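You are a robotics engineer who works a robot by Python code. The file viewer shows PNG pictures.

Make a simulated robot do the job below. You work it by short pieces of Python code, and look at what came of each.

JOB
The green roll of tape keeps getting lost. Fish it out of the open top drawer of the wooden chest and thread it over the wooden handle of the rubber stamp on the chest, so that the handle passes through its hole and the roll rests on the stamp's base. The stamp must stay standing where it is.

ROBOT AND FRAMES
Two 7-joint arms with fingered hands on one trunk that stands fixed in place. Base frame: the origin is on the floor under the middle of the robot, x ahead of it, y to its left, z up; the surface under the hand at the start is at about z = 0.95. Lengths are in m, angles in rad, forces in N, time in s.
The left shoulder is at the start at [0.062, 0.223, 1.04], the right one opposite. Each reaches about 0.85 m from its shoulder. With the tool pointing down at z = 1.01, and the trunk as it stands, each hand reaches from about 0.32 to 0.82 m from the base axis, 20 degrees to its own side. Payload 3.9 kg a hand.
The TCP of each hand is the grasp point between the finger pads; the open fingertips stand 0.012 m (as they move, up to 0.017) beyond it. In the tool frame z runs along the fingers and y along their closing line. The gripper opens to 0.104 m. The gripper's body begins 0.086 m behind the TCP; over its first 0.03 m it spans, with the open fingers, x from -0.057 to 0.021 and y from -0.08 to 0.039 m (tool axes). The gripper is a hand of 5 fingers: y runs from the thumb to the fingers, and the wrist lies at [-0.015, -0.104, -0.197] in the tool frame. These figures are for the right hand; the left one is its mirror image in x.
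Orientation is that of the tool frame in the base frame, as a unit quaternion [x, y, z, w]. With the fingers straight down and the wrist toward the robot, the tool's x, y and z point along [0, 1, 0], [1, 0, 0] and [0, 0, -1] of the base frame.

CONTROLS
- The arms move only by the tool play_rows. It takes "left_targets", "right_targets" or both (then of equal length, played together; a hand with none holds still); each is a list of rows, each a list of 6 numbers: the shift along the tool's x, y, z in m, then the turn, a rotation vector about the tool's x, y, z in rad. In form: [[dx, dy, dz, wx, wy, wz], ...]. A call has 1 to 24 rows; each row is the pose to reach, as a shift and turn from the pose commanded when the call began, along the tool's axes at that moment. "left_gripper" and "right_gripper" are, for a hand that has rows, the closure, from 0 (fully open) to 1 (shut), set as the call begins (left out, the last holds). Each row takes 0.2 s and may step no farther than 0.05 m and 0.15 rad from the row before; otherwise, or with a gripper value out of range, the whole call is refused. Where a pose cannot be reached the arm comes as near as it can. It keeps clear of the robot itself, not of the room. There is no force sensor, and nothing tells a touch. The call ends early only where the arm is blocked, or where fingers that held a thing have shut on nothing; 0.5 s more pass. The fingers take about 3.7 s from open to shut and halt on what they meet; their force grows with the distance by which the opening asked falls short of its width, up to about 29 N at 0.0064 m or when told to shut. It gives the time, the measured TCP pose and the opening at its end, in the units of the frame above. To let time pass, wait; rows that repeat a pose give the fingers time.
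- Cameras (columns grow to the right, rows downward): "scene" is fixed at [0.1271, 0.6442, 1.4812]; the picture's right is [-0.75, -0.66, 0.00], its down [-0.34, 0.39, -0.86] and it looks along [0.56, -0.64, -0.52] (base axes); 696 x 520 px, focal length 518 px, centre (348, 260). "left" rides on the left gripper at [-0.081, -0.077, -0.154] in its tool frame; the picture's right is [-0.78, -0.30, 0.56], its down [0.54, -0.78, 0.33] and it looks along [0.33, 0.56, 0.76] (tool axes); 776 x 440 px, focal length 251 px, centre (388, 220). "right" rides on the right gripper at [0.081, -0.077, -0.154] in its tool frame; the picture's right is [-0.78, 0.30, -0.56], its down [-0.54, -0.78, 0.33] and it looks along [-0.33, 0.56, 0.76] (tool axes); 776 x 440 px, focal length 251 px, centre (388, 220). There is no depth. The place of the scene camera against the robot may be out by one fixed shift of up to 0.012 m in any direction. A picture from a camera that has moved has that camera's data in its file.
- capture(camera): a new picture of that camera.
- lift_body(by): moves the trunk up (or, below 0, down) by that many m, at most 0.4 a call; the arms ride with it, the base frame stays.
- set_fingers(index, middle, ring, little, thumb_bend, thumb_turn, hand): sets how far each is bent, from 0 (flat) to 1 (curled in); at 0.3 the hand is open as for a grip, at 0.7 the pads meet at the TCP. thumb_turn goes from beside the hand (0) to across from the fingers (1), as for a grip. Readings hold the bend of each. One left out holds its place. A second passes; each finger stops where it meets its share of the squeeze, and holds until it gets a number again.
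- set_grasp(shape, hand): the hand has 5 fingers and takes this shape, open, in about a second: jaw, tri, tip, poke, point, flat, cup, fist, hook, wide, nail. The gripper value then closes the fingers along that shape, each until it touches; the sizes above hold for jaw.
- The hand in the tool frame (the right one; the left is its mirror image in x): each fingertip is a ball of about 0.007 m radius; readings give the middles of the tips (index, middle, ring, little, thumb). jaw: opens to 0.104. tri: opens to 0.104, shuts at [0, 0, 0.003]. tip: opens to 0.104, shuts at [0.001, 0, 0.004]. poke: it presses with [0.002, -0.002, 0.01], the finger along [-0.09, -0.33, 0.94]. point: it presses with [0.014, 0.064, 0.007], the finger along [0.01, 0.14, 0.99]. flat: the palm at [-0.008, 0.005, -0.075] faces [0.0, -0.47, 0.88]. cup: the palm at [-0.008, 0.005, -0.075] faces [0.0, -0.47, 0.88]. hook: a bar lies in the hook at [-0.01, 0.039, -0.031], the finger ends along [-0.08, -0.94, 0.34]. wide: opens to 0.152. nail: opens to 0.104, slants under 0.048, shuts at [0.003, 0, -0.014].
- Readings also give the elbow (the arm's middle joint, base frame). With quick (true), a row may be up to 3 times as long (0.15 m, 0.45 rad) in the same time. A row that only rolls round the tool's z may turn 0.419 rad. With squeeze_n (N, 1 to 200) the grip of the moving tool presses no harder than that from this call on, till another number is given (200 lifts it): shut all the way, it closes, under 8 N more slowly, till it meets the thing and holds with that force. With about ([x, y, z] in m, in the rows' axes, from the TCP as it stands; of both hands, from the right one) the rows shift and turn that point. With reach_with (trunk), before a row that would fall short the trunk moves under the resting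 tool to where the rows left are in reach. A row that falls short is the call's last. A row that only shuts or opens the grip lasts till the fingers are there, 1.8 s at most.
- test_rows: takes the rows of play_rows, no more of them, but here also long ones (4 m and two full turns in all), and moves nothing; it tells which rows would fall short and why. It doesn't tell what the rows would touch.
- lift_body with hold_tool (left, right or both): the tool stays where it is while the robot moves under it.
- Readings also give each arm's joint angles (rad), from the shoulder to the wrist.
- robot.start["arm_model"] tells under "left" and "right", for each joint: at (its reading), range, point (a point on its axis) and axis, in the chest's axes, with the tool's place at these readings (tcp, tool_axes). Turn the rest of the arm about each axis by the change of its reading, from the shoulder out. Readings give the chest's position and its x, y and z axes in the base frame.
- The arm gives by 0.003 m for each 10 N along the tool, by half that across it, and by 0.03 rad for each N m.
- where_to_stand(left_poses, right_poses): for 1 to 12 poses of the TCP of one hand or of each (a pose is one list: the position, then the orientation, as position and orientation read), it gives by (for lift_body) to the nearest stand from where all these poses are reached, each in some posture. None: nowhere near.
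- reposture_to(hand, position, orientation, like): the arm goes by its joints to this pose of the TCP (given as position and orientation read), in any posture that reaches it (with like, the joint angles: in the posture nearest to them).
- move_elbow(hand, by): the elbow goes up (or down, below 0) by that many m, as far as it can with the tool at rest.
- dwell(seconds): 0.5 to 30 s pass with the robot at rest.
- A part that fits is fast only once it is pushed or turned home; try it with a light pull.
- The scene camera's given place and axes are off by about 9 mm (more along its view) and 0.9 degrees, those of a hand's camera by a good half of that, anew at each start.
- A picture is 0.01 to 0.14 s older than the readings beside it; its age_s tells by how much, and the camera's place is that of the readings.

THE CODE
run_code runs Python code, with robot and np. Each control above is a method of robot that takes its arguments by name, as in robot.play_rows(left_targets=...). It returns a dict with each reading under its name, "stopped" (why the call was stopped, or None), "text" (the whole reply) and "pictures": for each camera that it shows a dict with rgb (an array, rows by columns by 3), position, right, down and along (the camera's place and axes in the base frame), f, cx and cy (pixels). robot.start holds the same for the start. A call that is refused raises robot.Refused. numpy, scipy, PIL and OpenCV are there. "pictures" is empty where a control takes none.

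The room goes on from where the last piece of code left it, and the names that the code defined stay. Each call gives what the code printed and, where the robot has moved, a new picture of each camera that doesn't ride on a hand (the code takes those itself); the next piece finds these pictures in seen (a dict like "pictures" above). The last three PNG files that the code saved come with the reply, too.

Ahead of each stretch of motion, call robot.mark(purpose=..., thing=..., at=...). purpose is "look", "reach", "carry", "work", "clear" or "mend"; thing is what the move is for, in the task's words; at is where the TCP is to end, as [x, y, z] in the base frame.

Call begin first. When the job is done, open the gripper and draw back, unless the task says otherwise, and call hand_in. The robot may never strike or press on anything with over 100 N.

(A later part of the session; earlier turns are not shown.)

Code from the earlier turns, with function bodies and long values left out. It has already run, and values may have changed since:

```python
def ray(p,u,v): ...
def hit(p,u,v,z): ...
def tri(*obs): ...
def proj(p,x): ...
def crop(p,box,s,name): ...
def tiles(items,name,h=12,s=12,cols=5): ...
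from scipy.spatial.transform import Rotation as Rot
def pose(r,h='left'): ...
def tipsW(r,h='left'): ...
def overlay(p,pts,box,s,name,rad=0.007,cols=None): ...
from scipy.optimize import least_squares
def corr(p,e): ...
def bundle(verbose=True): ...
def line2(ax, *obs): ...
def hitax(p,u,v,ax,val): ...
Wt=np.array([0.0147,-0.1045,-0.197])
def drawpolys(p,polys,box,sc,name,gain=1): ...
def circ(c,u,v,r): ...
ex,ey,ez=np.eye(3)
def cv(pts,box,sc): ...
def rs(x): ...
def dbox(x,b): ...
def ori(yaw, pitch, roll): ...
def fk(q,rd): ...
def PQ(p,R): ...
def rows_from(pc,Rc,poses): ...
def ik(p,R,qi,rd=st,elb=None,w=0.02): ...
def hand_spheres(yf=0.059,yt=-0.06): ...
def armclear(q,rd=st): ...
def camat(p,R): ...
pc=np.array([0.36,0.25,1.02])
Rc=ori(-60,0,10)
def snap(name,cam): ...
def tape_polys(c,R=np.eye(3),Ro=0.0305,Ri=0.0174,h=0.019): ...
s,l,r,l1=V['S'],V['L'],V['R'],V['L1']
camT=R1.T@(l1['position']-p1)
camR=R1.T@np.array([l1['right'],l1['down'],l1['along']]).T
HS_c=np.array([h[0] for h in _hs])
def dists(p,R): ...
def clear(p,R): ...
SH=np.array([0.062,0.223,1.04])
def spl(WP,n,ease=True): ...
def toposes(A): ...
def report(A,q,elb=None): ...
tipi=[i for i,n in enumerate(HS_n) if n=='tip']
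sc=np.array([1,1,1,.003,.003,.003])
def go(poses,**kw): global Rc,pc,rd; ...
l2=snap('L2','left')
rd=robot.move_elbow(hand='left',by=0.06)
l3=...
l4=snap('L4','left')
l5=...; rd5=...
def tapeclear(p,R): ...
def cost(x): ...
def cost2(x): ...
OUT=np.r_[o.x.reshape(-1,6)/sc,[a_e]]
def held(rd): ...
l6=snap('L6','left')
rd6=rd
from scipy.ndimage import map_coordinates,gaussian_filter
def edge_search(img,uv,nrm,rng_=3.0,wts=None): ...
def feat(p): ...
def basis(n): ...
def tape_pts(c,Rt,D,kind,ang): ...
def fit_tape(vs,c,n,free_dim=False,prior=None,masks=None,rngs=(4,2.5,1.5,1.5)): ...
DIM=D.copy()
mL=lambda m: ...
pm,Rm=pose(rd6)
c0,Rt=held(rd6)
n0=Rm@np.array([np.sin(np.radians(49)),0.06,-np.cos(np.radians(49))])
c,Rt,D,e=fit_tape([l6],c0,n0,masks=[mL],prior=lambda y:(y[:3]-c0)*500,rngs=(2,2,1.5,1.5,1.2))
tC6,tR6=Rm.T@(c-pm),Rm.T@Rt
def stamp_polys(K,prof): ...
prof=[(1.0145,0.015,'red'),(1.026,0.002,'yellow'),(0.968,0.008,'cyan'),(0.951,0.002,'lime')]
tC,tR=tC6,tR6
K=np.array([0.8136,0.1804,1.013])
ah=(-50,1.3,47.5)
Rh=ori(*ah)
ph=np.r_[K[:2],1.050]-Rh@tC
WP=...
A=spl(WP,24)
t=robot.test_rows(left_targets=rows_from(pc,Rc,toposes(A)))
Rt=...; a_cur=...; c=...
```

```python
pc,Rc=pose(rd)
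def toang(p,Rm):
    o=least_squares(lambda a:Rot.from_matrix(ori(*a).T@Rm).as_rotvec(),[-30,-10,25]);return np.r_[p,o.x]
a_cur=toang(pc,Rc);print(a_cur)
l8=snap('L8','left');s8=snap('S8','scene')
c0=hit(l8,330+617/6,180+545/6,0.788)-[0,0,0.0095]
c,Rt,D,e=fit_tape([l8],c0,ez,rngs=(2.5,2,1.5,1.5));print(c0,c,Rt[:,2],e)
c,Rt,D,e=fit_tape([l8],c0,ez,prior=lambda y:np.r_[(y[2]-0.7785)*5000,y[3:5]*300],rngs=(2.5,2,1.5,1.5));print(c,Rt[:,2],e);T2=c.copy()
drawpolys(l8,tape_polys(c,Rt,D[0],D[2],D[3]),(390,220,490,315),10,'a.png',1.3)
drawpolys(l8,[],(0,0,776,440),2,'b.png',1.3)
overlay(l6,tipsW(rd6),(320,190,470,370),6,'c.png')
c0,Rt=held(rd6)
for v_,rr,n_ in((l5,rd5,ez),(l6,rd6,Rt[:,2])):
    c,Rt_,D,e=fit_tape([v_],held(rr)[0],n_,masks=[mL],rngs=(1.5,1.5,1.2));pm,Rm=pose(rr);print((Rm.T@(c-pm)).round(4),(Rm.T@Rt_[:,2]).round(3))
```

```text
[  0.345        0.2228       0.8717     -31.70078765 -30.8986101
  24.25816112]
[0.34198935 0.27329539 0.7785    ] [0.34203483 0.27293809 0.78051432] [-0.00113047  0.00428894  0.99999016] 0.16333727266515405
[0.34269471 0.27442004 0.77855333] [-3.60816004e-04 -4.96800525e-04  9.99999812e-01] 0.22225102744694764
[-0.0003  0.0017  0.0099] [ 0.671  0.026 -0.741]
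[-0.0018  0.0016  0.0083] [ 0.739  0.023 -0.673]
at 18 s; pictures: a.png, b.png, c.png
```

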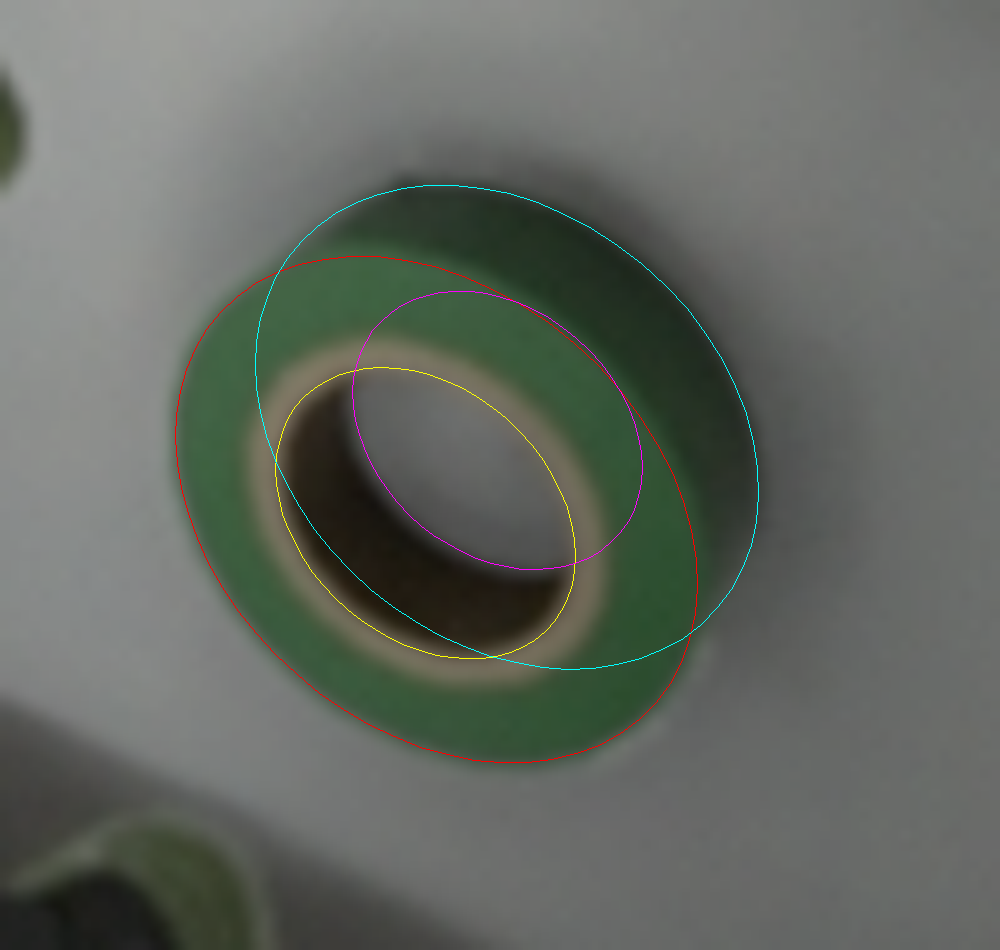

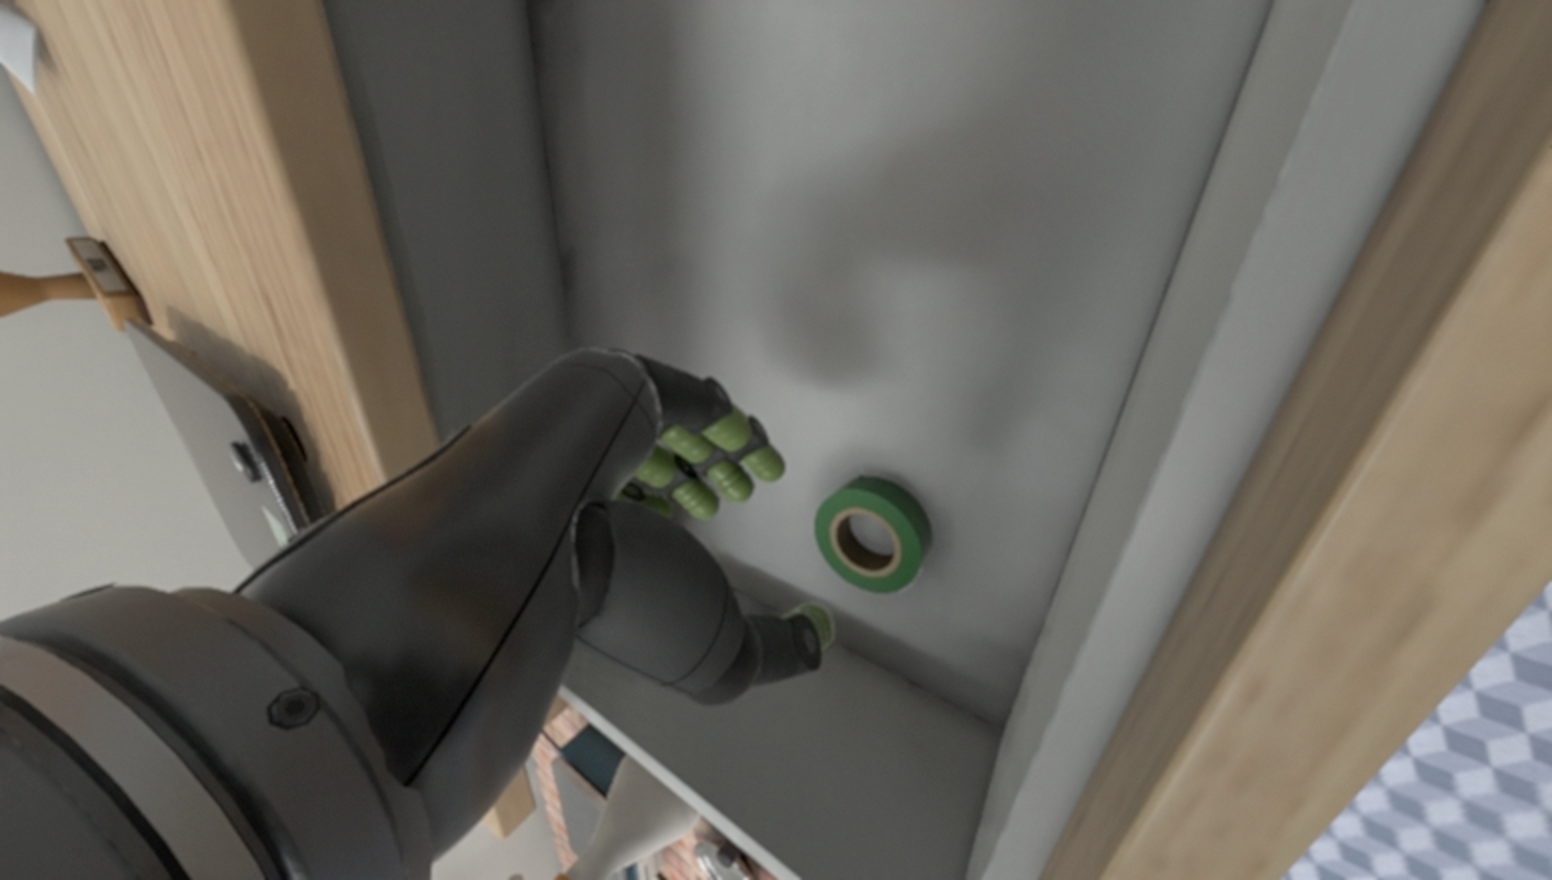

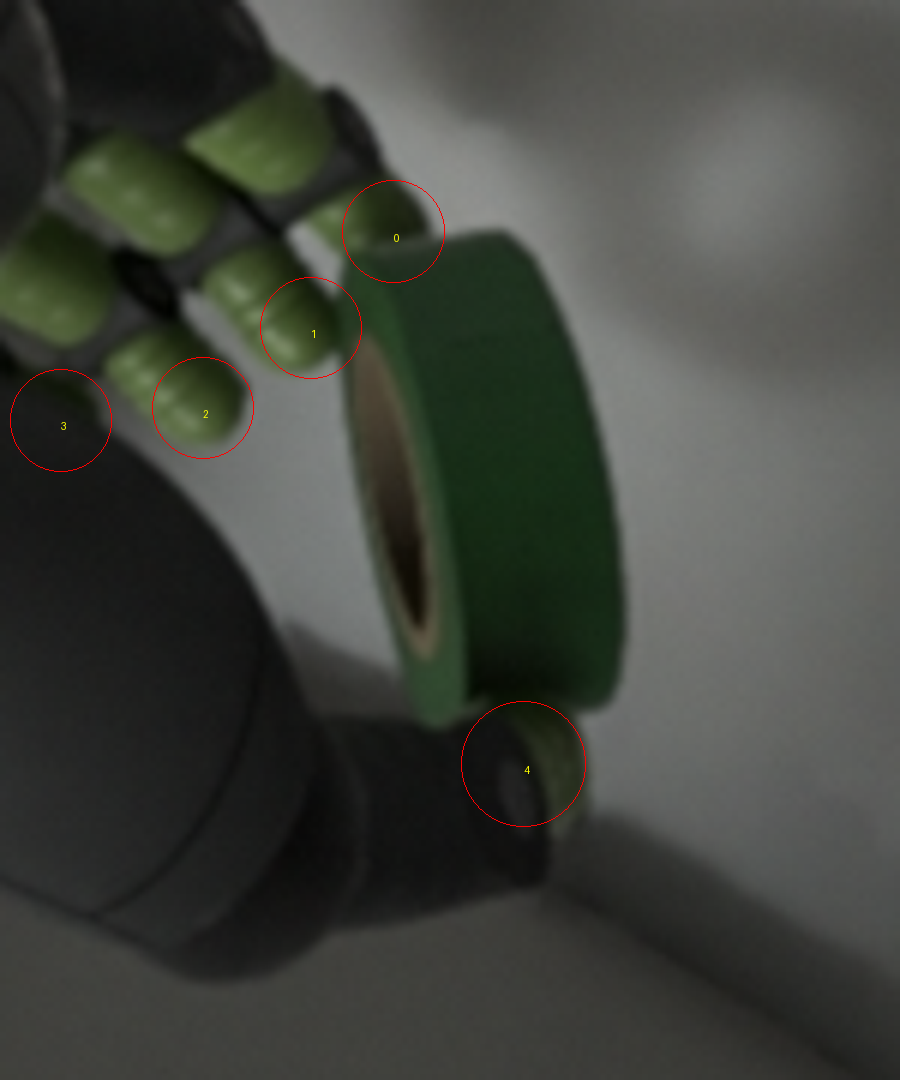

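```python
T2=np.array([0.3425,0.274,0.7785])
tipsC=np.array([[-0.0063,0.0355,0.0039],[0.0108,0.0355,0.0044],[0.0001,-0.036,0.0033]])
def grasp_pose(yaw,pitch,roll,zi=0.769+0.0075):
    Rr=ori(yaw,pitch,roll);w=tipsC@Rr.T
    ctr=0.5*(w[2]+0.5*(w[0]+w[1]))
    p=T2-ctr;p[2]=zi-w[0,2];return p,Rr,(p+w)[:,2]-0.769
qn=np.array(rd['left_joint angles'])
for roll in (22,28,32):
  for yaw in (10,20,30,40,50):
    p,Rr,hh=grasp_pose(yaw,0.5,roll);q=qn
    for a in spl([a_cur,np.r_[p,yaw,0.5,roll]],6,False): q,e=ik(a[:3],ori(*a[3:]),q,rd=rd)
    print(roll,yaw,hh.round(4),clear(p,Rr),q.round(2),round(e,2),fk(q,rd)[2][3].round(3),armclear(q,rd)[0],round(np.linalg.norm(p+Rr@Wt-SH),3))
for roll in (25,30,35,38,42):
  for pitch in (0.5,5,10):
    print(roll,pitch,[min((round(float(np.linalg.norm(np.r_[K[:2],z]+ori(y,pitch,roll)@(Wt-[0,0,0.0055])-SH)),3),y) for y in range(-70,0,5)) for z in (1.04,0.978)])
```

```text
22 10 [0.0075 0.0134 0.0098] (-0.0074, 'wrist', 'front') [ 1.5   0.97 -1.62  2.48  0.72 -1.98  1.49] 3.02 [0.258 0.481 0.987] 0.005 0.202
22 20 [0.0075 0.0134 0.0098] (-0.0014, 'wrist', 'front') [ 1.72  0.9  -1.87  2.48  0.85 -1.98  1.79] 1.73 [0.28  0.467 1.026] 0.018 0.219
22 30 [0.0075 0.0134 0.0098] (0.0098, 'wrist', 'front') [ 1.83  0.85 -1.98  2.48  0.96 -1.98  2.02] 0.37 [0.291 0.457 1.049] 0.018 0.238
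22 40 [0.0075 0.0134 0.0098] (0.0251, 'wrist', 'front') [ 1.88  0.81 -2.01  2.43  1.1  -1.98  2.19] 0.0 [0.301 0.447 1.062] 0.03 0.258
22 50 [0.0075 0.0134 0.0098] (0.0218, 'pip', 'lwall') [ 1.9   0.78 -2.02  2.36  1.23 -1.98  2.32] 0.0 [0.307 0.439 1.068] 0.048 0.279
28 10 [0.0075 0.0151 0.0104] (-0.0129, 'wrist', 'front') [ 1.75  0.84 -1.94  2.48  0.8  -1.98  1.66] 2.29 [0.294 0.455 1.032] 0.008 0.211
28 20 [0.0075 0.0151 0.0104] (-0.0028, 'wrist', 'front') [ 1.86  0.79 -2.05  2.48  0.92 -1.98  1.89] 0.81 [0.305 0.443 1.056] 0.009 0.232
28 30 [0.0075 0.0151 0.0104] (0.0132, 'wrist', 'front') [ 1.91  0.75 -2.08  2.45  1.05 -1.98  2.06] 0.0 [0.312 0.433 1.069] 0.018 0.253
28 40 [0.0075 0.0151 0.0104] (0.0296, 'pip', 'lwall') [ 1.93  0.72 -2.08  2.37  1.19 -1.98  2.19] 0.0 [0.319 0.424 1.076] 0.038 0.276
28 50 [0.0075 0.0151 0.0104] (0.0247, 'pip', 'lwall') [ 1.94  0.7  -2.08  2.29  1.32 -1.98  2.29] 0.0 [0.322 0.42  1.079] 0.059 0.298
32 10 [0.0075 0.0161 0.0108] (-0.0172, 'wrist', 'front') [ 1.85  0.75 -2.08  2.48  0.85 -1.98  1.75] 1.75 [0.313 0.434 1.054] 0.0 0.219
32 20 [0.0075 0.0161 0.0108] (-0.0035, 'wrist', 'front') [ 1.92  0.72 -2.13  2.48  0.97 -1.98  1.94] 0.16 [0.318 0.425 1.071] 0.003 0.241
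32 30 [0.0075 0.0161 0.0108] (0.0159, 'wrist', 'front') [ 1.94  0.68 -2.13  2.41  1.12 -1.98  2.07] 0.0 [0.325 0.415 1.079] 0.021 0.264
32 40 [0.0075 0.0161 0.0108] (0.032, 'pip', 'lwall') [ 1.95  0.66 -2.12  2.33  1.25 -1.98  2.18] 0.0 [0.329 0.409 1.083] 0.043 0.288
32 50 [0.0075 0.0161 0.0108] (0.0268, 'pip', 'lwall') [ 1.96  0.65 -2.11  2.24  1.37 -1.98  2.27] 0.0 [0.33  0.407 1.084] 0.066 0.311
25 0.5 [(0.652, -40), (0.637, -40)]
25 5 [(0.638, -35), (0.623, -35)]
25 10 [(0.622, -30), (0.608, -30)]
30 0.5 [(0.641, -45), (0.626, -45)]
30 5 [(0.628, -40), (0.614, -40)]
30 10 [(0.613, -35), (0.6, -40)]
35 0.5 [(0.629, -50), (0.615, -50)]
35 5 [(0.617, -45), (0.603, -45)]
35 10 [(0.604, -45), (0.591, -45)]
38 0.5 [(0.621, -50), (0.607, -50)]
38 5 [(0.61, -50), (0.597, -50)]
38 10 [(0.597, -45), (0.585, -45)]
42 0.5 [(0.611, -55), (0.597, -55)]
42 5 [(0.6, -50), (0.588, -50)]
42 10 [(0.589, -50), (0.578, -50)]
at 18 s; pictures: none, as the robot has not moved
```

```python
def go(poses,**kw):
    global pc,Rc,rd
    rd=robot.play_rows(left_targets=rows_from(pc,Rc,poses),**kw)
    pc,Rc=np.array(poses[-1][0]),poses[-1][1]
    p,Rm=pose(rd)
    print('stopped',rd['stopped'],'t',rd['clock'],'pos',p,'err',(p-pc).round(4),'rot err',Rot.from_matrix(Rm@Rc.T).as_rotvec().round(3))
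    print('q',rd['left_joint angles'],'elbow',rd['left_elbow'],'chest',rd['chest position'],'open',rd['left_opening'],rd['left_bend'])
    if rd['stopped']: pc,Rc=p,Rm;print(rd['text'][:400])
    return rd
ag=(37,2.5,34);pg,Rg,hh=grasp_pose(*ag);print(pg,hh)
a_pre=np.r_[pg+[0,0,0.009],ag]
A=spl([a_cur,[.352,.24,.835,-3,-18,28],[.346,.262,.808,24,-4,32],a_pre],14)
report(A,np.array(rd['left_joint angles']))
def tipclear(a):
    tp=a[:3]+HS_c[tipi]@ori(*a[3:]).T
    dr=np.maximum(0,np.linalg.norm(tp[:,:2]-T2[:2],axis=1)-0.0305);dz=np.maximum(0,tp[:,2]-0.788)
    return round(float(np.hypot(dr,dz).min()-.007),3),round(float(tp[:,2].min()-.776),3)
print([tipclear(a) for a in A])
print(robot.test_rows(left_targets=rows_from(pc,Rc,toposes(A)))['text'])
tCg=Rg.T@(T2-pg)
for ah in ((-48,2.5,34),(-48,4.5,36)):
    Rh=ori(*ah)
    ps=toposes(A[1::2])+[(pg,Rg)]+toposes(np.array([[.35,.26,.86,20,-8,30],[.36,.24,.95,-10,-15,28],[.42,.22,1.03,-35,-10,30],[.58,.2,1.055,-48,4,36]]))+[(np.r_[x,K[1],z]-Rh@tCg,Rh) for x,z in((0.7,1.05),(0.78,1.047),(K[0],1.045),(K[0],1.02),(K[0],0.977))]
    print(len(ps),[round(float(np.linalg.norm(a+B@Wt-SH)),3) for a,B in ps[-3:]],robot.test_rows(left_targets=rows_from(pc,Rc,ps))['text'])
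```

```text
[0.34445459 0.27164497 0.78170124] [0.0075     0.01663897 0.00845359]
[0.346, 0.224, 0.868, -29.295, -29.894, 24.552] (0.031, 'back', 'top') [ 2.04  0.89 -1.71  2.42  1.44 -1.69  0.75] 0.0 1.1 0.117
[0.348, 0.226, 0.863, -25.704, -28.367, 24.998] (0.0316, 'back', 'top') [ 2.03  0.89 -1.72  2.42  1.4  -1.7   0.82] 0.0 1.098 0.114
[0.349, 0.228, 0.857, -21.131, -26.375, 25.578] (0.0313, 'back', 'top') [ 2.02  0.89 -1.73  2.43  1.36 -1.71  0.9 ] 0.0 1.094 0.11
[0.351, 0.232, 0.85, -15.777, -23.98, 26.273] (0.0319, 'back', 'top') [ 2.    0.9  -1.75  2.44  1.31 -1.73  1.  ] 0.0 1.091 0.105
[0.352, 0.235, 0.843, -9.844, -21.249, 27.063] (0.0341, 'back', 'top') [ 1.98  0.89 -1.77  2.45  1.26 -1.76  1.12] 0.0 1.087 0.096
[0.352, 0.24, 0.836, -3.534, -18.257, 27.926] (0.0354, 'tip', 'frontin') [ 1.96  0.88 -1.79  2.46  1.21 -1.8   1.25] 0.0 1.082 0.085
[0.351, 0.244, 0.829, 2.959, -15.032, 28.846] (0.0338, 'tip', 'frontin') [ 1.94  0.86 -1.82  2.47  1.17 -1.85  1.39] 0.0 1.078 0.074
[0.35, 0.25, 0.823, 9.438, -11.652, 29.799] (0.0321, 'tip', 'frontin') [ 1.92  0.84 -1.84  2.47  1.14 -1.91  1.53] 0.0 1.073 0.063
[0.348, 0.255, 0.817, 15.701, -8.327, 30.741] (0.031, 'tip', 'frontin') [ 1.89  0.81 -1.86  2.46  1.12 -1.98  1.67] 0.0 1.068 0.053
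[0.346, 0.26, 0.811, 21.548, -5.258, 31.628] (0.0311, 'tip', 'frontin') [ 1.95  0.76 -1.97  2.45  1.15 -1.98  1.82] 0.0 1.081 0.045
[0.346, 0.264, 0.805, 26.784, -2.591, 32.423] (0.0323, 'tip', 'frontin') [ 1.98  0.7  -2.05  2.42  1.18 -1.98  1.96] 0.0 1.09 0.039
[0.345, 0.267, 0.799, 31.222, -0.366, 33.104] (0.0305, 'wrist', 'front') [ 2.    0.66 -2.11  2.39  1.21 -1.98  2.06] 0.0 1.094 0.036
[0.345, 0.27, 0.794, 34.687, 1.356, 33.64] (0.0299, 'wrist', 'front') [ 2.    0.62 -2.15  2.37  1.24 -1.98  2.14] 0.0 1.097 0.035
[0.344, 0.272, 0.791, 37.0, 2.5, 34.0] (0.0307, 'wrist', 'front') [ 2.    0.6  -2.17  2.35  1.26 -1.98  2.18] 0.0 1.097 0.036
[(0.068, 0.058), (0.064, 0.055), (0.06, 0.05), (0.055, 0.045), (0.05, 0.041), (0.044, 0.036), (0.039, 0.032), (0.033, 0.029), (0.028, 0.027), (0.024, 0.024), (0.022, 0.02), (0.022, 0.017), (0.022, 0.014), (0.022, 0.01)]
every row is in reach
left fingertips at the last pose, as now bent (base frame): [[0.372, 0.29, 0.785], [0.363, 0.301, 0.794], [0.356, 0.31, 0.807], [0.353, 0.316, 0.826], [0.317, 0.255, 0.786]]
17 [0.627, 0.621, 0.612] every row is in reach
left fingertips at the last pose, as now bent (base frame): [[0.83, 0.154, 0.975], [0.84, 0.163, 0.985], [0.848, 0.171, 0.997], [0.854, 0.175, 1.016], [0.79, 0.205, 0.977]]
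17 [0.617, 0.611, 0.602] every row is in reach
left fingertips at the last pose, as now bent (base frame): [[0.83, 0.154, 0.976], [0.84, 0.163, 0.986], [0.847, 0.171, 0.999], [0.852, 0.175, 1.018], [0.79, 0.205, 0.975]]
at 18 s; pictures: scene
```

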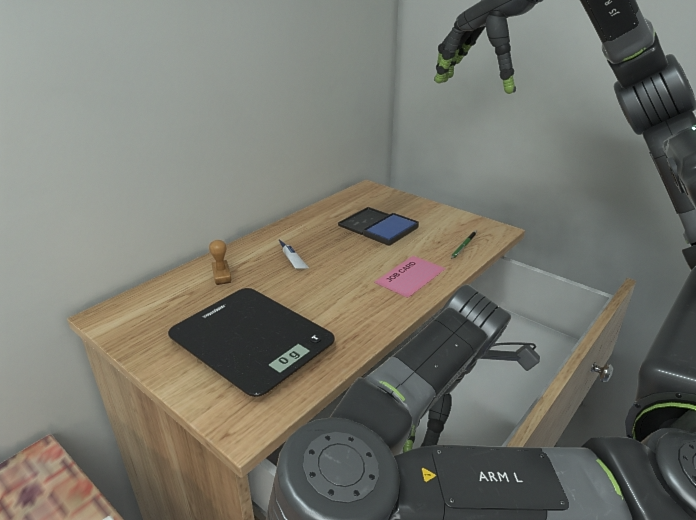

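```python
robot.mark(purpose='mend',thing='green roll of tape',at=[float(x) for x in pg])
go(toposes(A),left_gripper=0.2);a_cur=toang(pc,Rc);print(rd['left_fingertips'],tipsW(rd).round(4))
l9=snap('L9','left');rd9=rd;s9=snap('S9','scene')
c,Rt,D,e=fit_tape([l9],T2,ez,rngs=(2.5,2,1.5,1.5));print(c,Rt[:,2],e)
c,Rt,D,e=fit_tape([l9],T2,ez,prior=lambda y:y[3:5]*300,rngs=(2.5,2,1.5,1.5));print(c,Rt[:,2],e)
c2,Rt2,D2,e=fit_tape([l9,l8],T2,ez,True,prior=lambda y:y[3:5]*300,rngs=(2.5,2,1.5,1.5));print(c2,D2,e)
drawpolys(l9,tape_polys(c,Rt,D[0],D[2],D[3]),(320,190,470,370),6,'a.png',1.4)
```

```text
stopped None t 21.7 pos [0.3442 0.2731 0.7898] err [-0.0003  0.0015 -0.0009] rot err [ 0.003 -0.003  0.001]
q [2.098, 0.543, -2.271, 2.354, 1.312, -1.883, 2.225] elbow [0.338, 0.3785, 1.1237] chest [0.0244, 0.0002, 1.046] open 0.0839 [0.38, 0.38, 0.38, 0.38, 0.37, 0.99]
[[-0.0059, 0.0479, 0.004], [0.0109, 0.0485, 0.0043], [0.0272, 0.0494, 0.0003], [0.0431, 0.0493, -0.0148], [0.0002, -0.0494, 0.004]] [[0.3842 0.3    0.7855]
 [0.3759 0.3113 0.7947]
 [0.3693 0.3205 0.8071]
 [0.3656 0.3236 0.8285]
 [0.3035 0.2454 0.7842]]
[0.34101553 0.2727269  0.77915491] [-0.00535464 -0.009144    0.99994386] 0.24070346119718197
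[0.34126506 0.27197896 0.7795013 ] [-3.39793631e-04 -8.10354165e-04  9.99999614e-01] 0.25321185971647625
[0.34242437 0.27396883 0.77890483] [0.03029263 0.02069588 0.0174     0.01975132] 0.23577503578314205
at 22 s; pictures: scene, a.png
```

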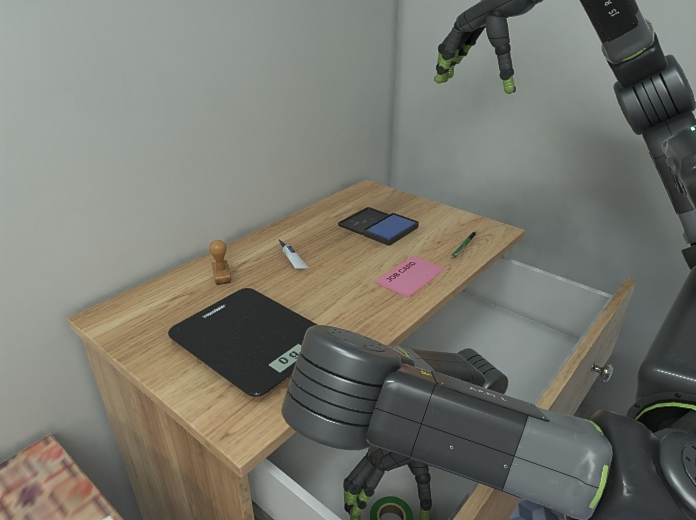

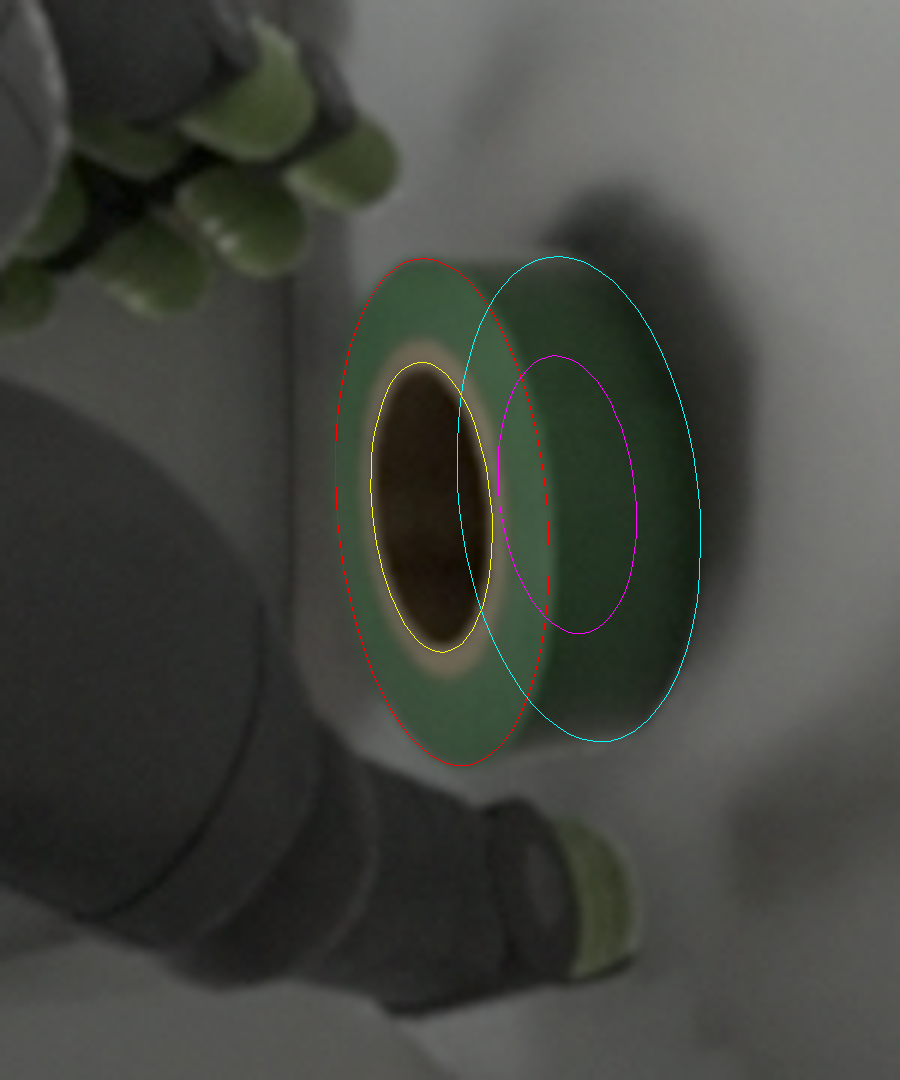

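```python
T2=np.array([0.3416,0.2737,0.7788]);pg,Rg,hh=grasp_pose(*ag)
err=np.array(rd['left_position'])-pc;tgt=pg-err
robot.mark(purpose='mend',thing='green roll of tape',at=[float(x) for x in pg])
go([(pc+(tgt-pc)*f,Rg) for f in (0.45,0.8,1)]);print(tipsW(rd).round(4))
if rd['stopped'] is None and np.linalg.norm(np.array(rd['left_position'])-pg)<0.002:
    go([(pc,Rc)],left_gripper=0.62,squeeze_n=15)
    print(rd['left_fingertips'],tipsW(rd).round(4))
l10=snap('L10','left');rd10=rd;s10=snap('S10','scene');a_cur=toang(pc,Rc)
c,Rt,D,e=fit_tape([l10],T2,ez,masks=[mL],rngs=(2.5,2,1.5,1.5));print(c,Rt[:,2],e);pm,Rm=pose(rd)
tC,tR=Rm.T@(c-pm),Rm.T@Rt;print(tC,tR[:,2]);print('tips in tape frame',[(round(float(np.hypot(*x[:2])),4),round(float(x[2]),4)) for x in (np.array(rd['left_fingertips'])-tC)@tR])
drawpolys(l10,tape_polys(c,Rt,D[0],D[2],D[3]),(320,190,470,370),6,'a.png',1.4)
drawpolys(s10,tape_polys(c,Rt,D[0],D[2],D[3]),(330,440,450,520),9,'b.png',1.4)
```

```text
stopped None t 22.6 pos [0.3427 0.2715 0.7815] err [-0.0011  0.0016 -0.0011] rot err [ 0.001 -0.006 -0.001]
q [2.073, 0.532, -2.276, 2.346, 1.295, -1.88, 2.239] elbow [0.3423, 0.3759, 1.1185] chest [0.0245, 0.0004, 1.046] open 0.0839 [0.38, 0.38, 0.38, 0.38, 0.37, 0.99]
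[[0.3828 0.2983 0.7772]
 [0.3744 0.3097 0.7864]
 [0.3679 0.3189 0.7988]
 [0.3641 0.322  0.8202]
 [0.3019 0.2439 0.7759]]
stopped None t 24.1 pos [0.3426 0.2715 0.7818] err [-0.0012  0.0016 -0.0008] rot err [ 0.    -0.006  0.003]
q [2.073, 0.531, -2.276, 2.346, 1.297, -1.88, 2.239] elbow [0.3423, 0.3759, 1.1185] chest [0.0244, 0.0004, 1.046] open 0.0522 [0.5, 0.5, 0.56, 0.55, 0.52, 1.0]
[[-0.0069, 0.0327, 0.004], [0.012, 0.0327, 0.0042], [0.0273, 0.0261, 0.0004], [0.0429, 0.0295, -0.0115], [-0.0004, -0.0364, 0.0026]] [[0.371  0.2887 0.7762]
 [0.361  0.301  0.7866]
 [0.3489 0.3051 0.7979]
 [0.3471 0.3116 0.8166]
 [0.3131 0.2505 0.7777]]
[0.33998975 0.27421179 0.77830637] [-0.00415653 -0.01663597  0.99985297] 0.17411178057993235
[ 0.00117722 -0.00060825  0.00496154] [ 0.5469669   0.03513117 -0.83641677]
tips in tape frame [(0.0342, -0.0024), (0.0342, 0.0077), (0.0325, 0.019), (0.0387, 0.0376), (0.0359, -0.0001)]
at 24 s; pictures: scene, a.png, b.png
```

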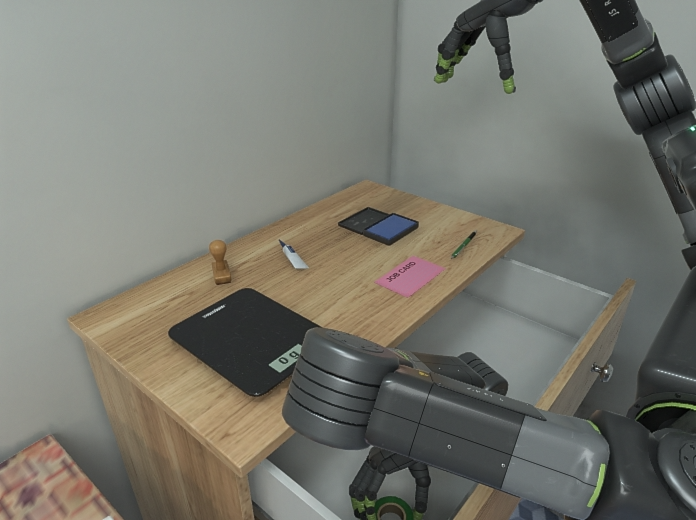

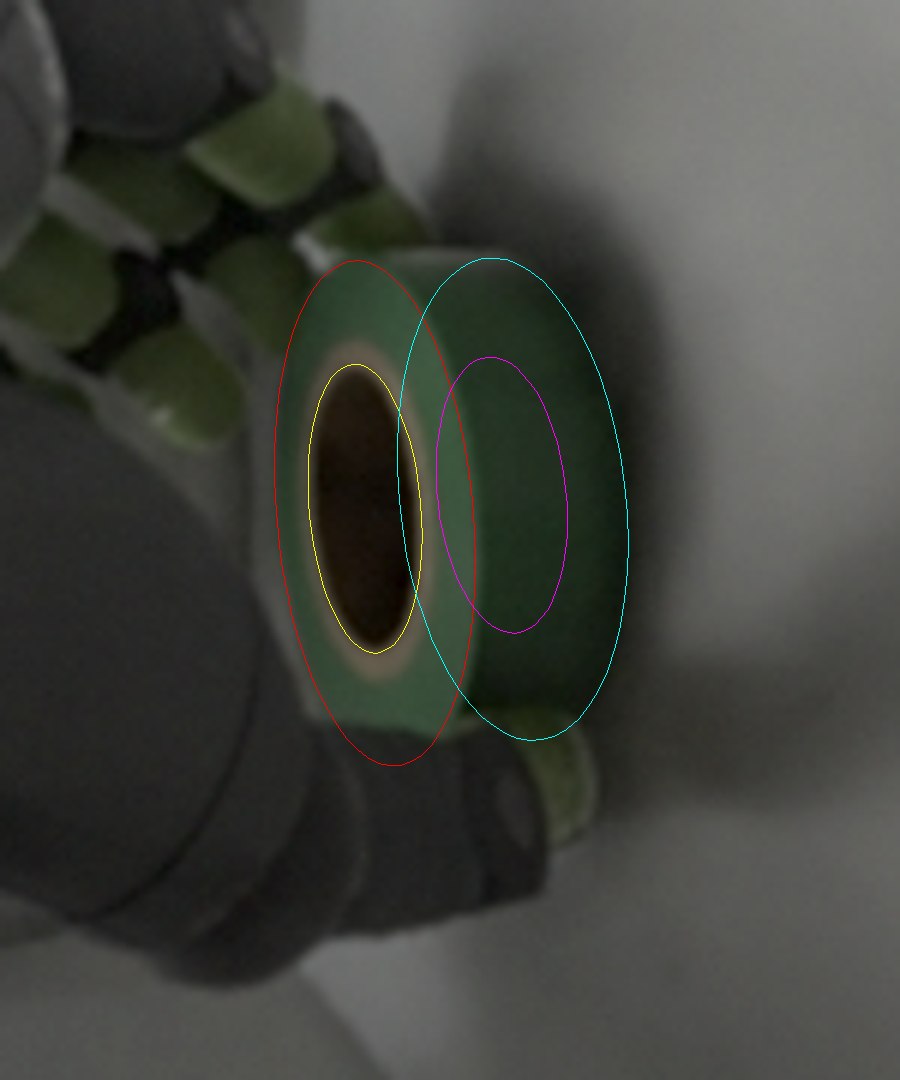

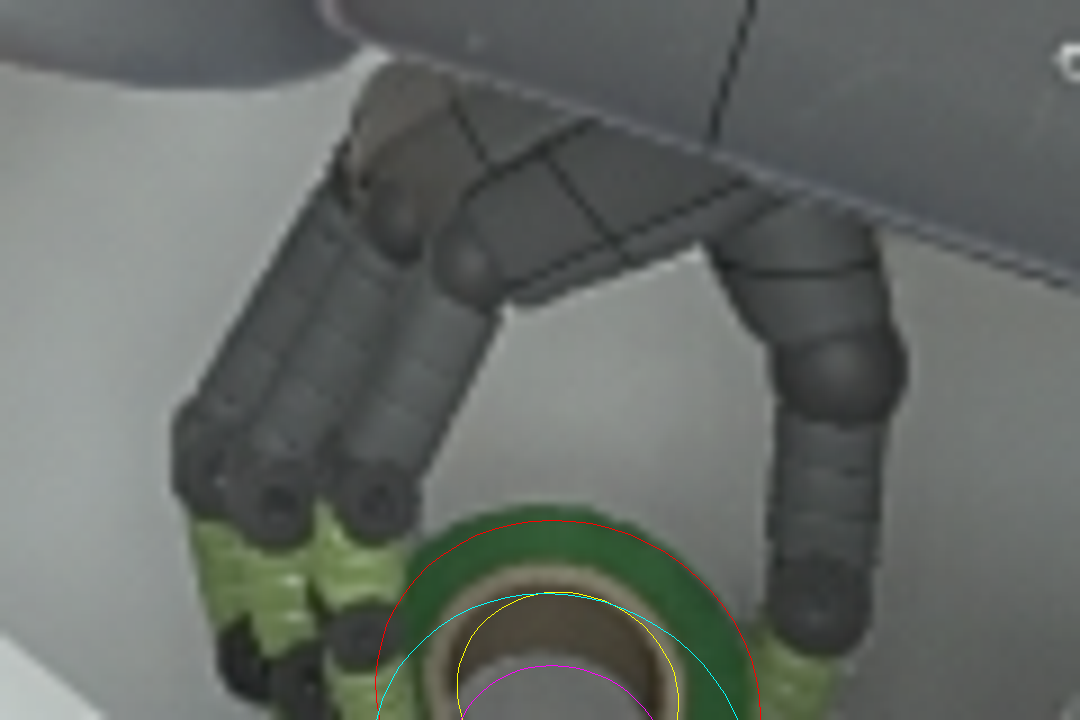

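```python
rim=np.concatenate([circ(tC+tR[:,2]*h_,tR[:,0],tR[:,1],0.0305)[::4] for h_ in (-0.0095,0.0095)])
A=spl([a_cur,a_cur+[0.002,-0.002,0.02,-1,0,0]],4)
robot.mark(purpose='carry',thing='green roll of tape',at=[float(x) for x in A[-1][:3]])
go(toposes(A));a_cur=toang(pc,Rc);print(rd['left_fingertips'])
l11=snap('L11','left');rd11=rd
c,Rt=held(rd);c,Rt,D,e=fit_tape([l11],c,Rt[:,2],masks=[mL],rngs=(2,1.5,1.5));pm,Rm=pose(rd);print(Rm.T@(c-pm),Rm.T@Rt[:,2],e)
drawpolys(l11,tape_polys(*held(rd),D[0],D[2],D[3]),(320,190,470,370),6,'a.png',1.4)
a_s=a_cur.copy();a_e=np.array([0.60,0.205,1.058,-42,2.5,35]);N=20
init=spl([a_s,[.35,.25,.88,20,-8,32],[.355,.24,.96,0,-12,30],[.42,.225,1.03,-20,-8,32],a_e],N,ease=False)[:-1]
o=least_squares(cost,(init*sc).ravel(),max_nfev=25)
OUT=np.r_[o.x.reshape(-1,6)/sc,[a_e]]
report(OUT,np.array(rd['left_joint angles']))
```

```text
stopped None t 25.9 pos [0.3455 0.2699 0.8023] err [-0.0003  0.002  -0.0003] rot err [-0.001 -0.003 -0.004]
q [2.122, 0.546, -2.244, 2.367, 1.328, -1.895, 2.196] elbow [0.3361, 0.3773, 1.1304] chest [0.0245, 0.0004, 1.046] open 0.0514 [0.5, 0.5, 0.56, 0.55, 0.52, 1.0]
[[-0.0069, 0.0327, 0.004], [0.012, 0.0327, 0.0042], [0.0273, 0.0261, 0.0004], [0.0429, 0.0295, -0.0115], [-0.0004, -0.0364, 0.0026]]
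[ 0.00054867 -0.00254534  0.00469945] [ 0.54654919  0.03630908 -0.83663949] 0.1814602469738057
[0.346, 0.263, 0.826, 33.73, 2.775, 34.925] (0.0361, 'tip', 'frontin') [ 2.17  0.54 -2.2   2.38  1.38 -1.92  2.15] 0.0 1.146 0.048
[0.346, 0.257, 0.849, 31.409, 3.057, 35.821] (0.0352, 'tip', 'frontin') [ 2.22  0.53 -2.16  2.4   1.43 -1.94  2.1 ] 0.0 1.161 0.06
[0.347, 0.252, 0.871, 28.983, 3.353, 36.653] (0.0347, 'tip', 'frontin') [ 2.28  0.52 -2.12  2.41  1.47 -1.96  2.05] 0.0 1.176 0.075
[0.348, 0.247, 0.893, 26.395, 3.671, 37.39] (0.0334, 'back', 'top') [ 2.33  0.51 -2.08  2.42  1.51 -1.98  1.99] 0.0 1.191 0.09
[0.351, 0.243, 0.914, 23.579, 4.019, 37.99] (0.0314, 'pip', 'top') [ 2.39  0.51 -2.05  2.42  1.53 -1.98  1.92] 0.0 1.206 0.106
[0.355, 0.238, 0.933, 20.461, 4.408, 38.411] (0.0274, 'pip', 'top') [ 2.44  0.51 -2.02  2.42  1.54 -1.98  1.85] 0.0 1.219 0.122
[0.361, 0.235, 0.951, 17.011, 4.81, 38.646] (0.0278, 'pip', 'top') [ 2.48  0.53 -1.99  2.42  1.54 -1.98  1.76] 0.0 1.228 0.137
[0.369, 0.231, 0.968, 13.277, 5.148, 38.734] (0.0264, 'tip', 'top') [ 2.52  0.55 -1.96  2.41  1.51 -1.96  1.66] 0.0 1.233 0.152
[0.38, 0.228, 0.982, 9.294, 5.357, 38.707] (0.0273, 'tip', 'top') [ 2.54  0.57 -1.94  2.4   1.47 -1.94  1.55] 0.0 1.236 0.166
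[0.394, 0.226, 0.993, 5.107, 5.426, 38.586] (0.0342, 'tip', 'top') [ 2.56  0.6  -1.93  2.38  1.42 -1.9   1.44] 0.0 1.237 0.178
[0.41, 0.223, 1.004, 0.755, 5.381, 38.391] (0.0423, 'tip', 'scale') [ 2.57  0.64 -1.92  2.35  1.37 -1.85  1.32] 0.0 1.235 0.19
[0.428, 0.221, 1.012, -3.73, 5.244, 38.135] (0.037, 'tip', 'scale') [ 2.57  0.67 -1.92  2.32  1.32 -1.79  1.2 ] 0.0 1.231 0.202
[0.447, 0.219, 1.02, -8.321, 5.034, 37.83] (0.0385, 'tip', 'scale') [ 2.57  0.7  -1.92  2.28  1.28 -1.71  1.09] 0.0 1.226 0.213
[0.467, 0.217, 1.027, -12.997, 4.765, 37.487] (0.0448, 'tip', 'scale') [ 2.56  0.73 -1.91  2.23  1.24 -1.63  0.97] 0.0 1.22 0.221
[0.488, 0.214, 1.033, -17.741, 4.45, 37.114] (0.0506, 'tip', 'scale') [ 2.55  0.76 -1.91  2.18  1.22 -1.54  0.85] 0.0 1.213 0.22
[0.51, 0.213, 1.039, -22.536, 4.099, 36.717] (0.0558, 'tip', 'scale') [ 2.53  0.78 -1.91  2.12  1.21 -1.45  0.73] 0.0 1.207 0.219
[0.532, 0.211, 1.044, -27.37, 3.721, 36.302] (0.0608, 'tip', 'scale') [ 2.5   0.79 -1.9   2.05  1.21 -1.36  0.6 ] 0.0 1.201 0.214
[0.554, 0.209, 1.049, -32.232, 3.325, 35.875] (0.062, 'tip', 'scale') [ 2.48  0.8  -1.89  1.97  1.24 -1.27  0.47] 0.0 1.195 0.208
[0.577, 0.207, 1.053, -37.111, 2.915, 35.439] (0.0669, 'tip', 'scale') [ 2.45  0.79 -1.87  1.88  1.28 -1.18  0.32] 0.0 1.19 0.203
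[0.6, 0.205, 1.058, -42.0, 2.5, 35.0] (0.0719, 'tip', 'scale') [ 2.41  0.78 -1.85  1.78  1.34 -1.1   0.17] 0.0 1.185 0.199
at 26 s; pictures: scene, a.png
```

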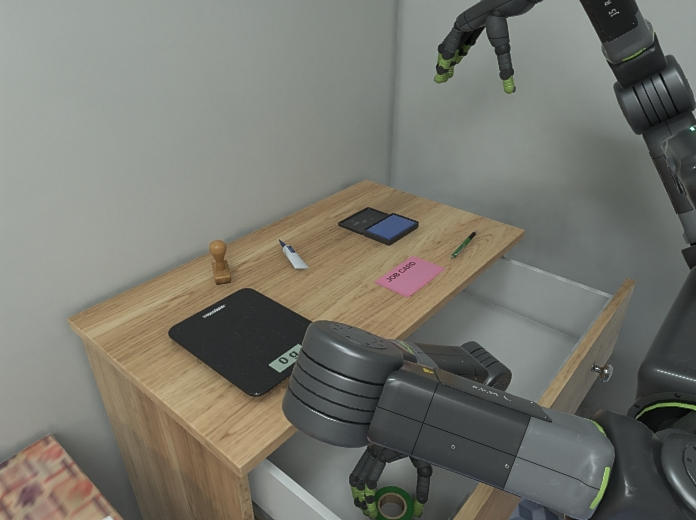

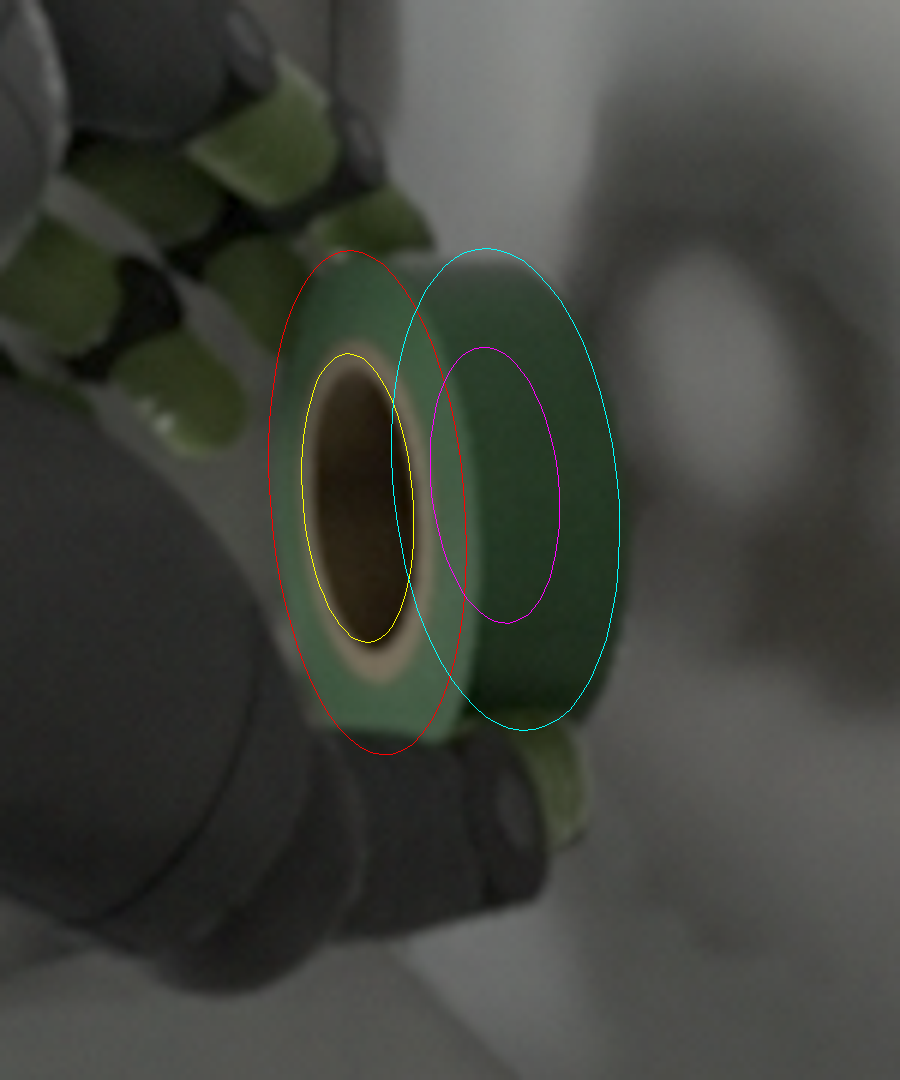

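```python
def toolpose(v):
    M=np.array([v['right'],v['down'],v['along']]).T;Rr=M@camR.T;return v['position']-Rr@camT,Rr
for v_ in (l10,l11):
    pm,Rm=toolpose(v_);c,Rt,D,e=fit_tape([v_],pm+Rm@tC,Rm@tR[:,2],masks=[mL],rngs=(2,1.5,1.5));print(pm,Rm.T@(c-pm),Rm.T@Rt[:,2])
tC,tR=Rm.T@(c-pm),Rm.T@Rt
ah=(-48,4,35.5);Rh=ori(*ah);ph=np.r_[K[:2],1.047]-Rh@tC
WP=np.r_[[a_cur],OUT[:-1],[[.62,.202,1.058,-43,3,35.3],[.72,.19,1.06,-47,3.7,35.5]],[np.r_[ph,ah]]]
A=spl(WP,24);print(min(clear(*x) for x in toposes(A)),min(tapeclear(*x)[1] for x in toposes(A)),np.linalg.norm(ph+Rh@Wt-SH))
t=robot.test_rows(left_targets=rows_from(pc,Rc,toposes(A)));print(t['text'])
def look(n):
    global lv,sv,rv
    lv=snap('L%d'%n,'left');sv=snap('S%d'%n,'scene');rv=snap('R%d'%n,'right')
    pm,Rm=toolpose(lv);c,Rt=pm+Rm@tC,Rm@tR;pl=tape_polys(c,Rt,DIM[0],DIM[1],DIM[3])[:3]+stamp_polys(K,prof)
    print('tool',pm.round(4),'tape',c.round(4),Rt[:,2].round(3))
    drawpolys(lv,pl,(330,180,570,340),6,'a.png',1.3)
    for cam,n in((sv,'b.png'),(rv,'c.png')):
        u,v=proj(cam,K).astype(int);drawpolys(cam,pl,(u-45,v-50,u+45,v+45),10,n,1.3)
if t['text'].startswith('every') and min(clear(*x) for x in toposes(A))[0]>0.02:
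    robot.mark(purpose='carry',thing='green roll of tape',at=[float(x) for x in ph])
    go(toposes(A));a_cur=toang(pc,Rc);print(rd['left_fingertips']);look(12)
```

```text
[0.34572388 0.27048502 0.78253241] [0.00393871 0.00133492 0.00918462] [ 0.53779845  0.08017832 -0.8392522 ]
[0.34733005 0.26850285 0.802216  ] [ 0.00114466 -0.00070934  0.00469889] [ 0.53578309  0.09503183 -0.83899072]
(0.0262, 'tip', 'top') 0.04491332946524634 0.6202494487522485
every row is in reach
left fingertips at the last pose, as now bent (base frame): [[0.831, 0.152, 1.046], [0.841, 0.162, 1.056], [0.843, 0.175, 1.068], [0.849, 0.178, 1.087], [0.788, 0.207, 1.045]]
stopped None t 31.4 pos [0.8111 0.1777 1.0504] err [-0.0001  0.0001  0.0002] rot err [-0.002 -0.003  0.001]
q [2.077, 0.215, -1.714, 0.545, 1.674, -0.887, -0.665] elbow [0.37, 0.2738, 1.14] chest [0.0247, 0.0014, 1.0458] open 0.0519 [0.5, 0.51, 0.56, 0.55, 0.52, 1.0]
[[-0.0045, 0.0324, 0.0037], [0.0103, 0.0329, 0.0027], [0.0273, 0.0261, 0.0004], [0.0429, 0.0295, -0.0115], [-0.0001, -0.0371, 0.003]]
tool [0.8125 0.1765 1.0502] tape [0.8149 0.1793 1.047 ] [-0.022 -0.052  0.998]
at 31 s; pictures: scene, a.png, b.png, c.png
```

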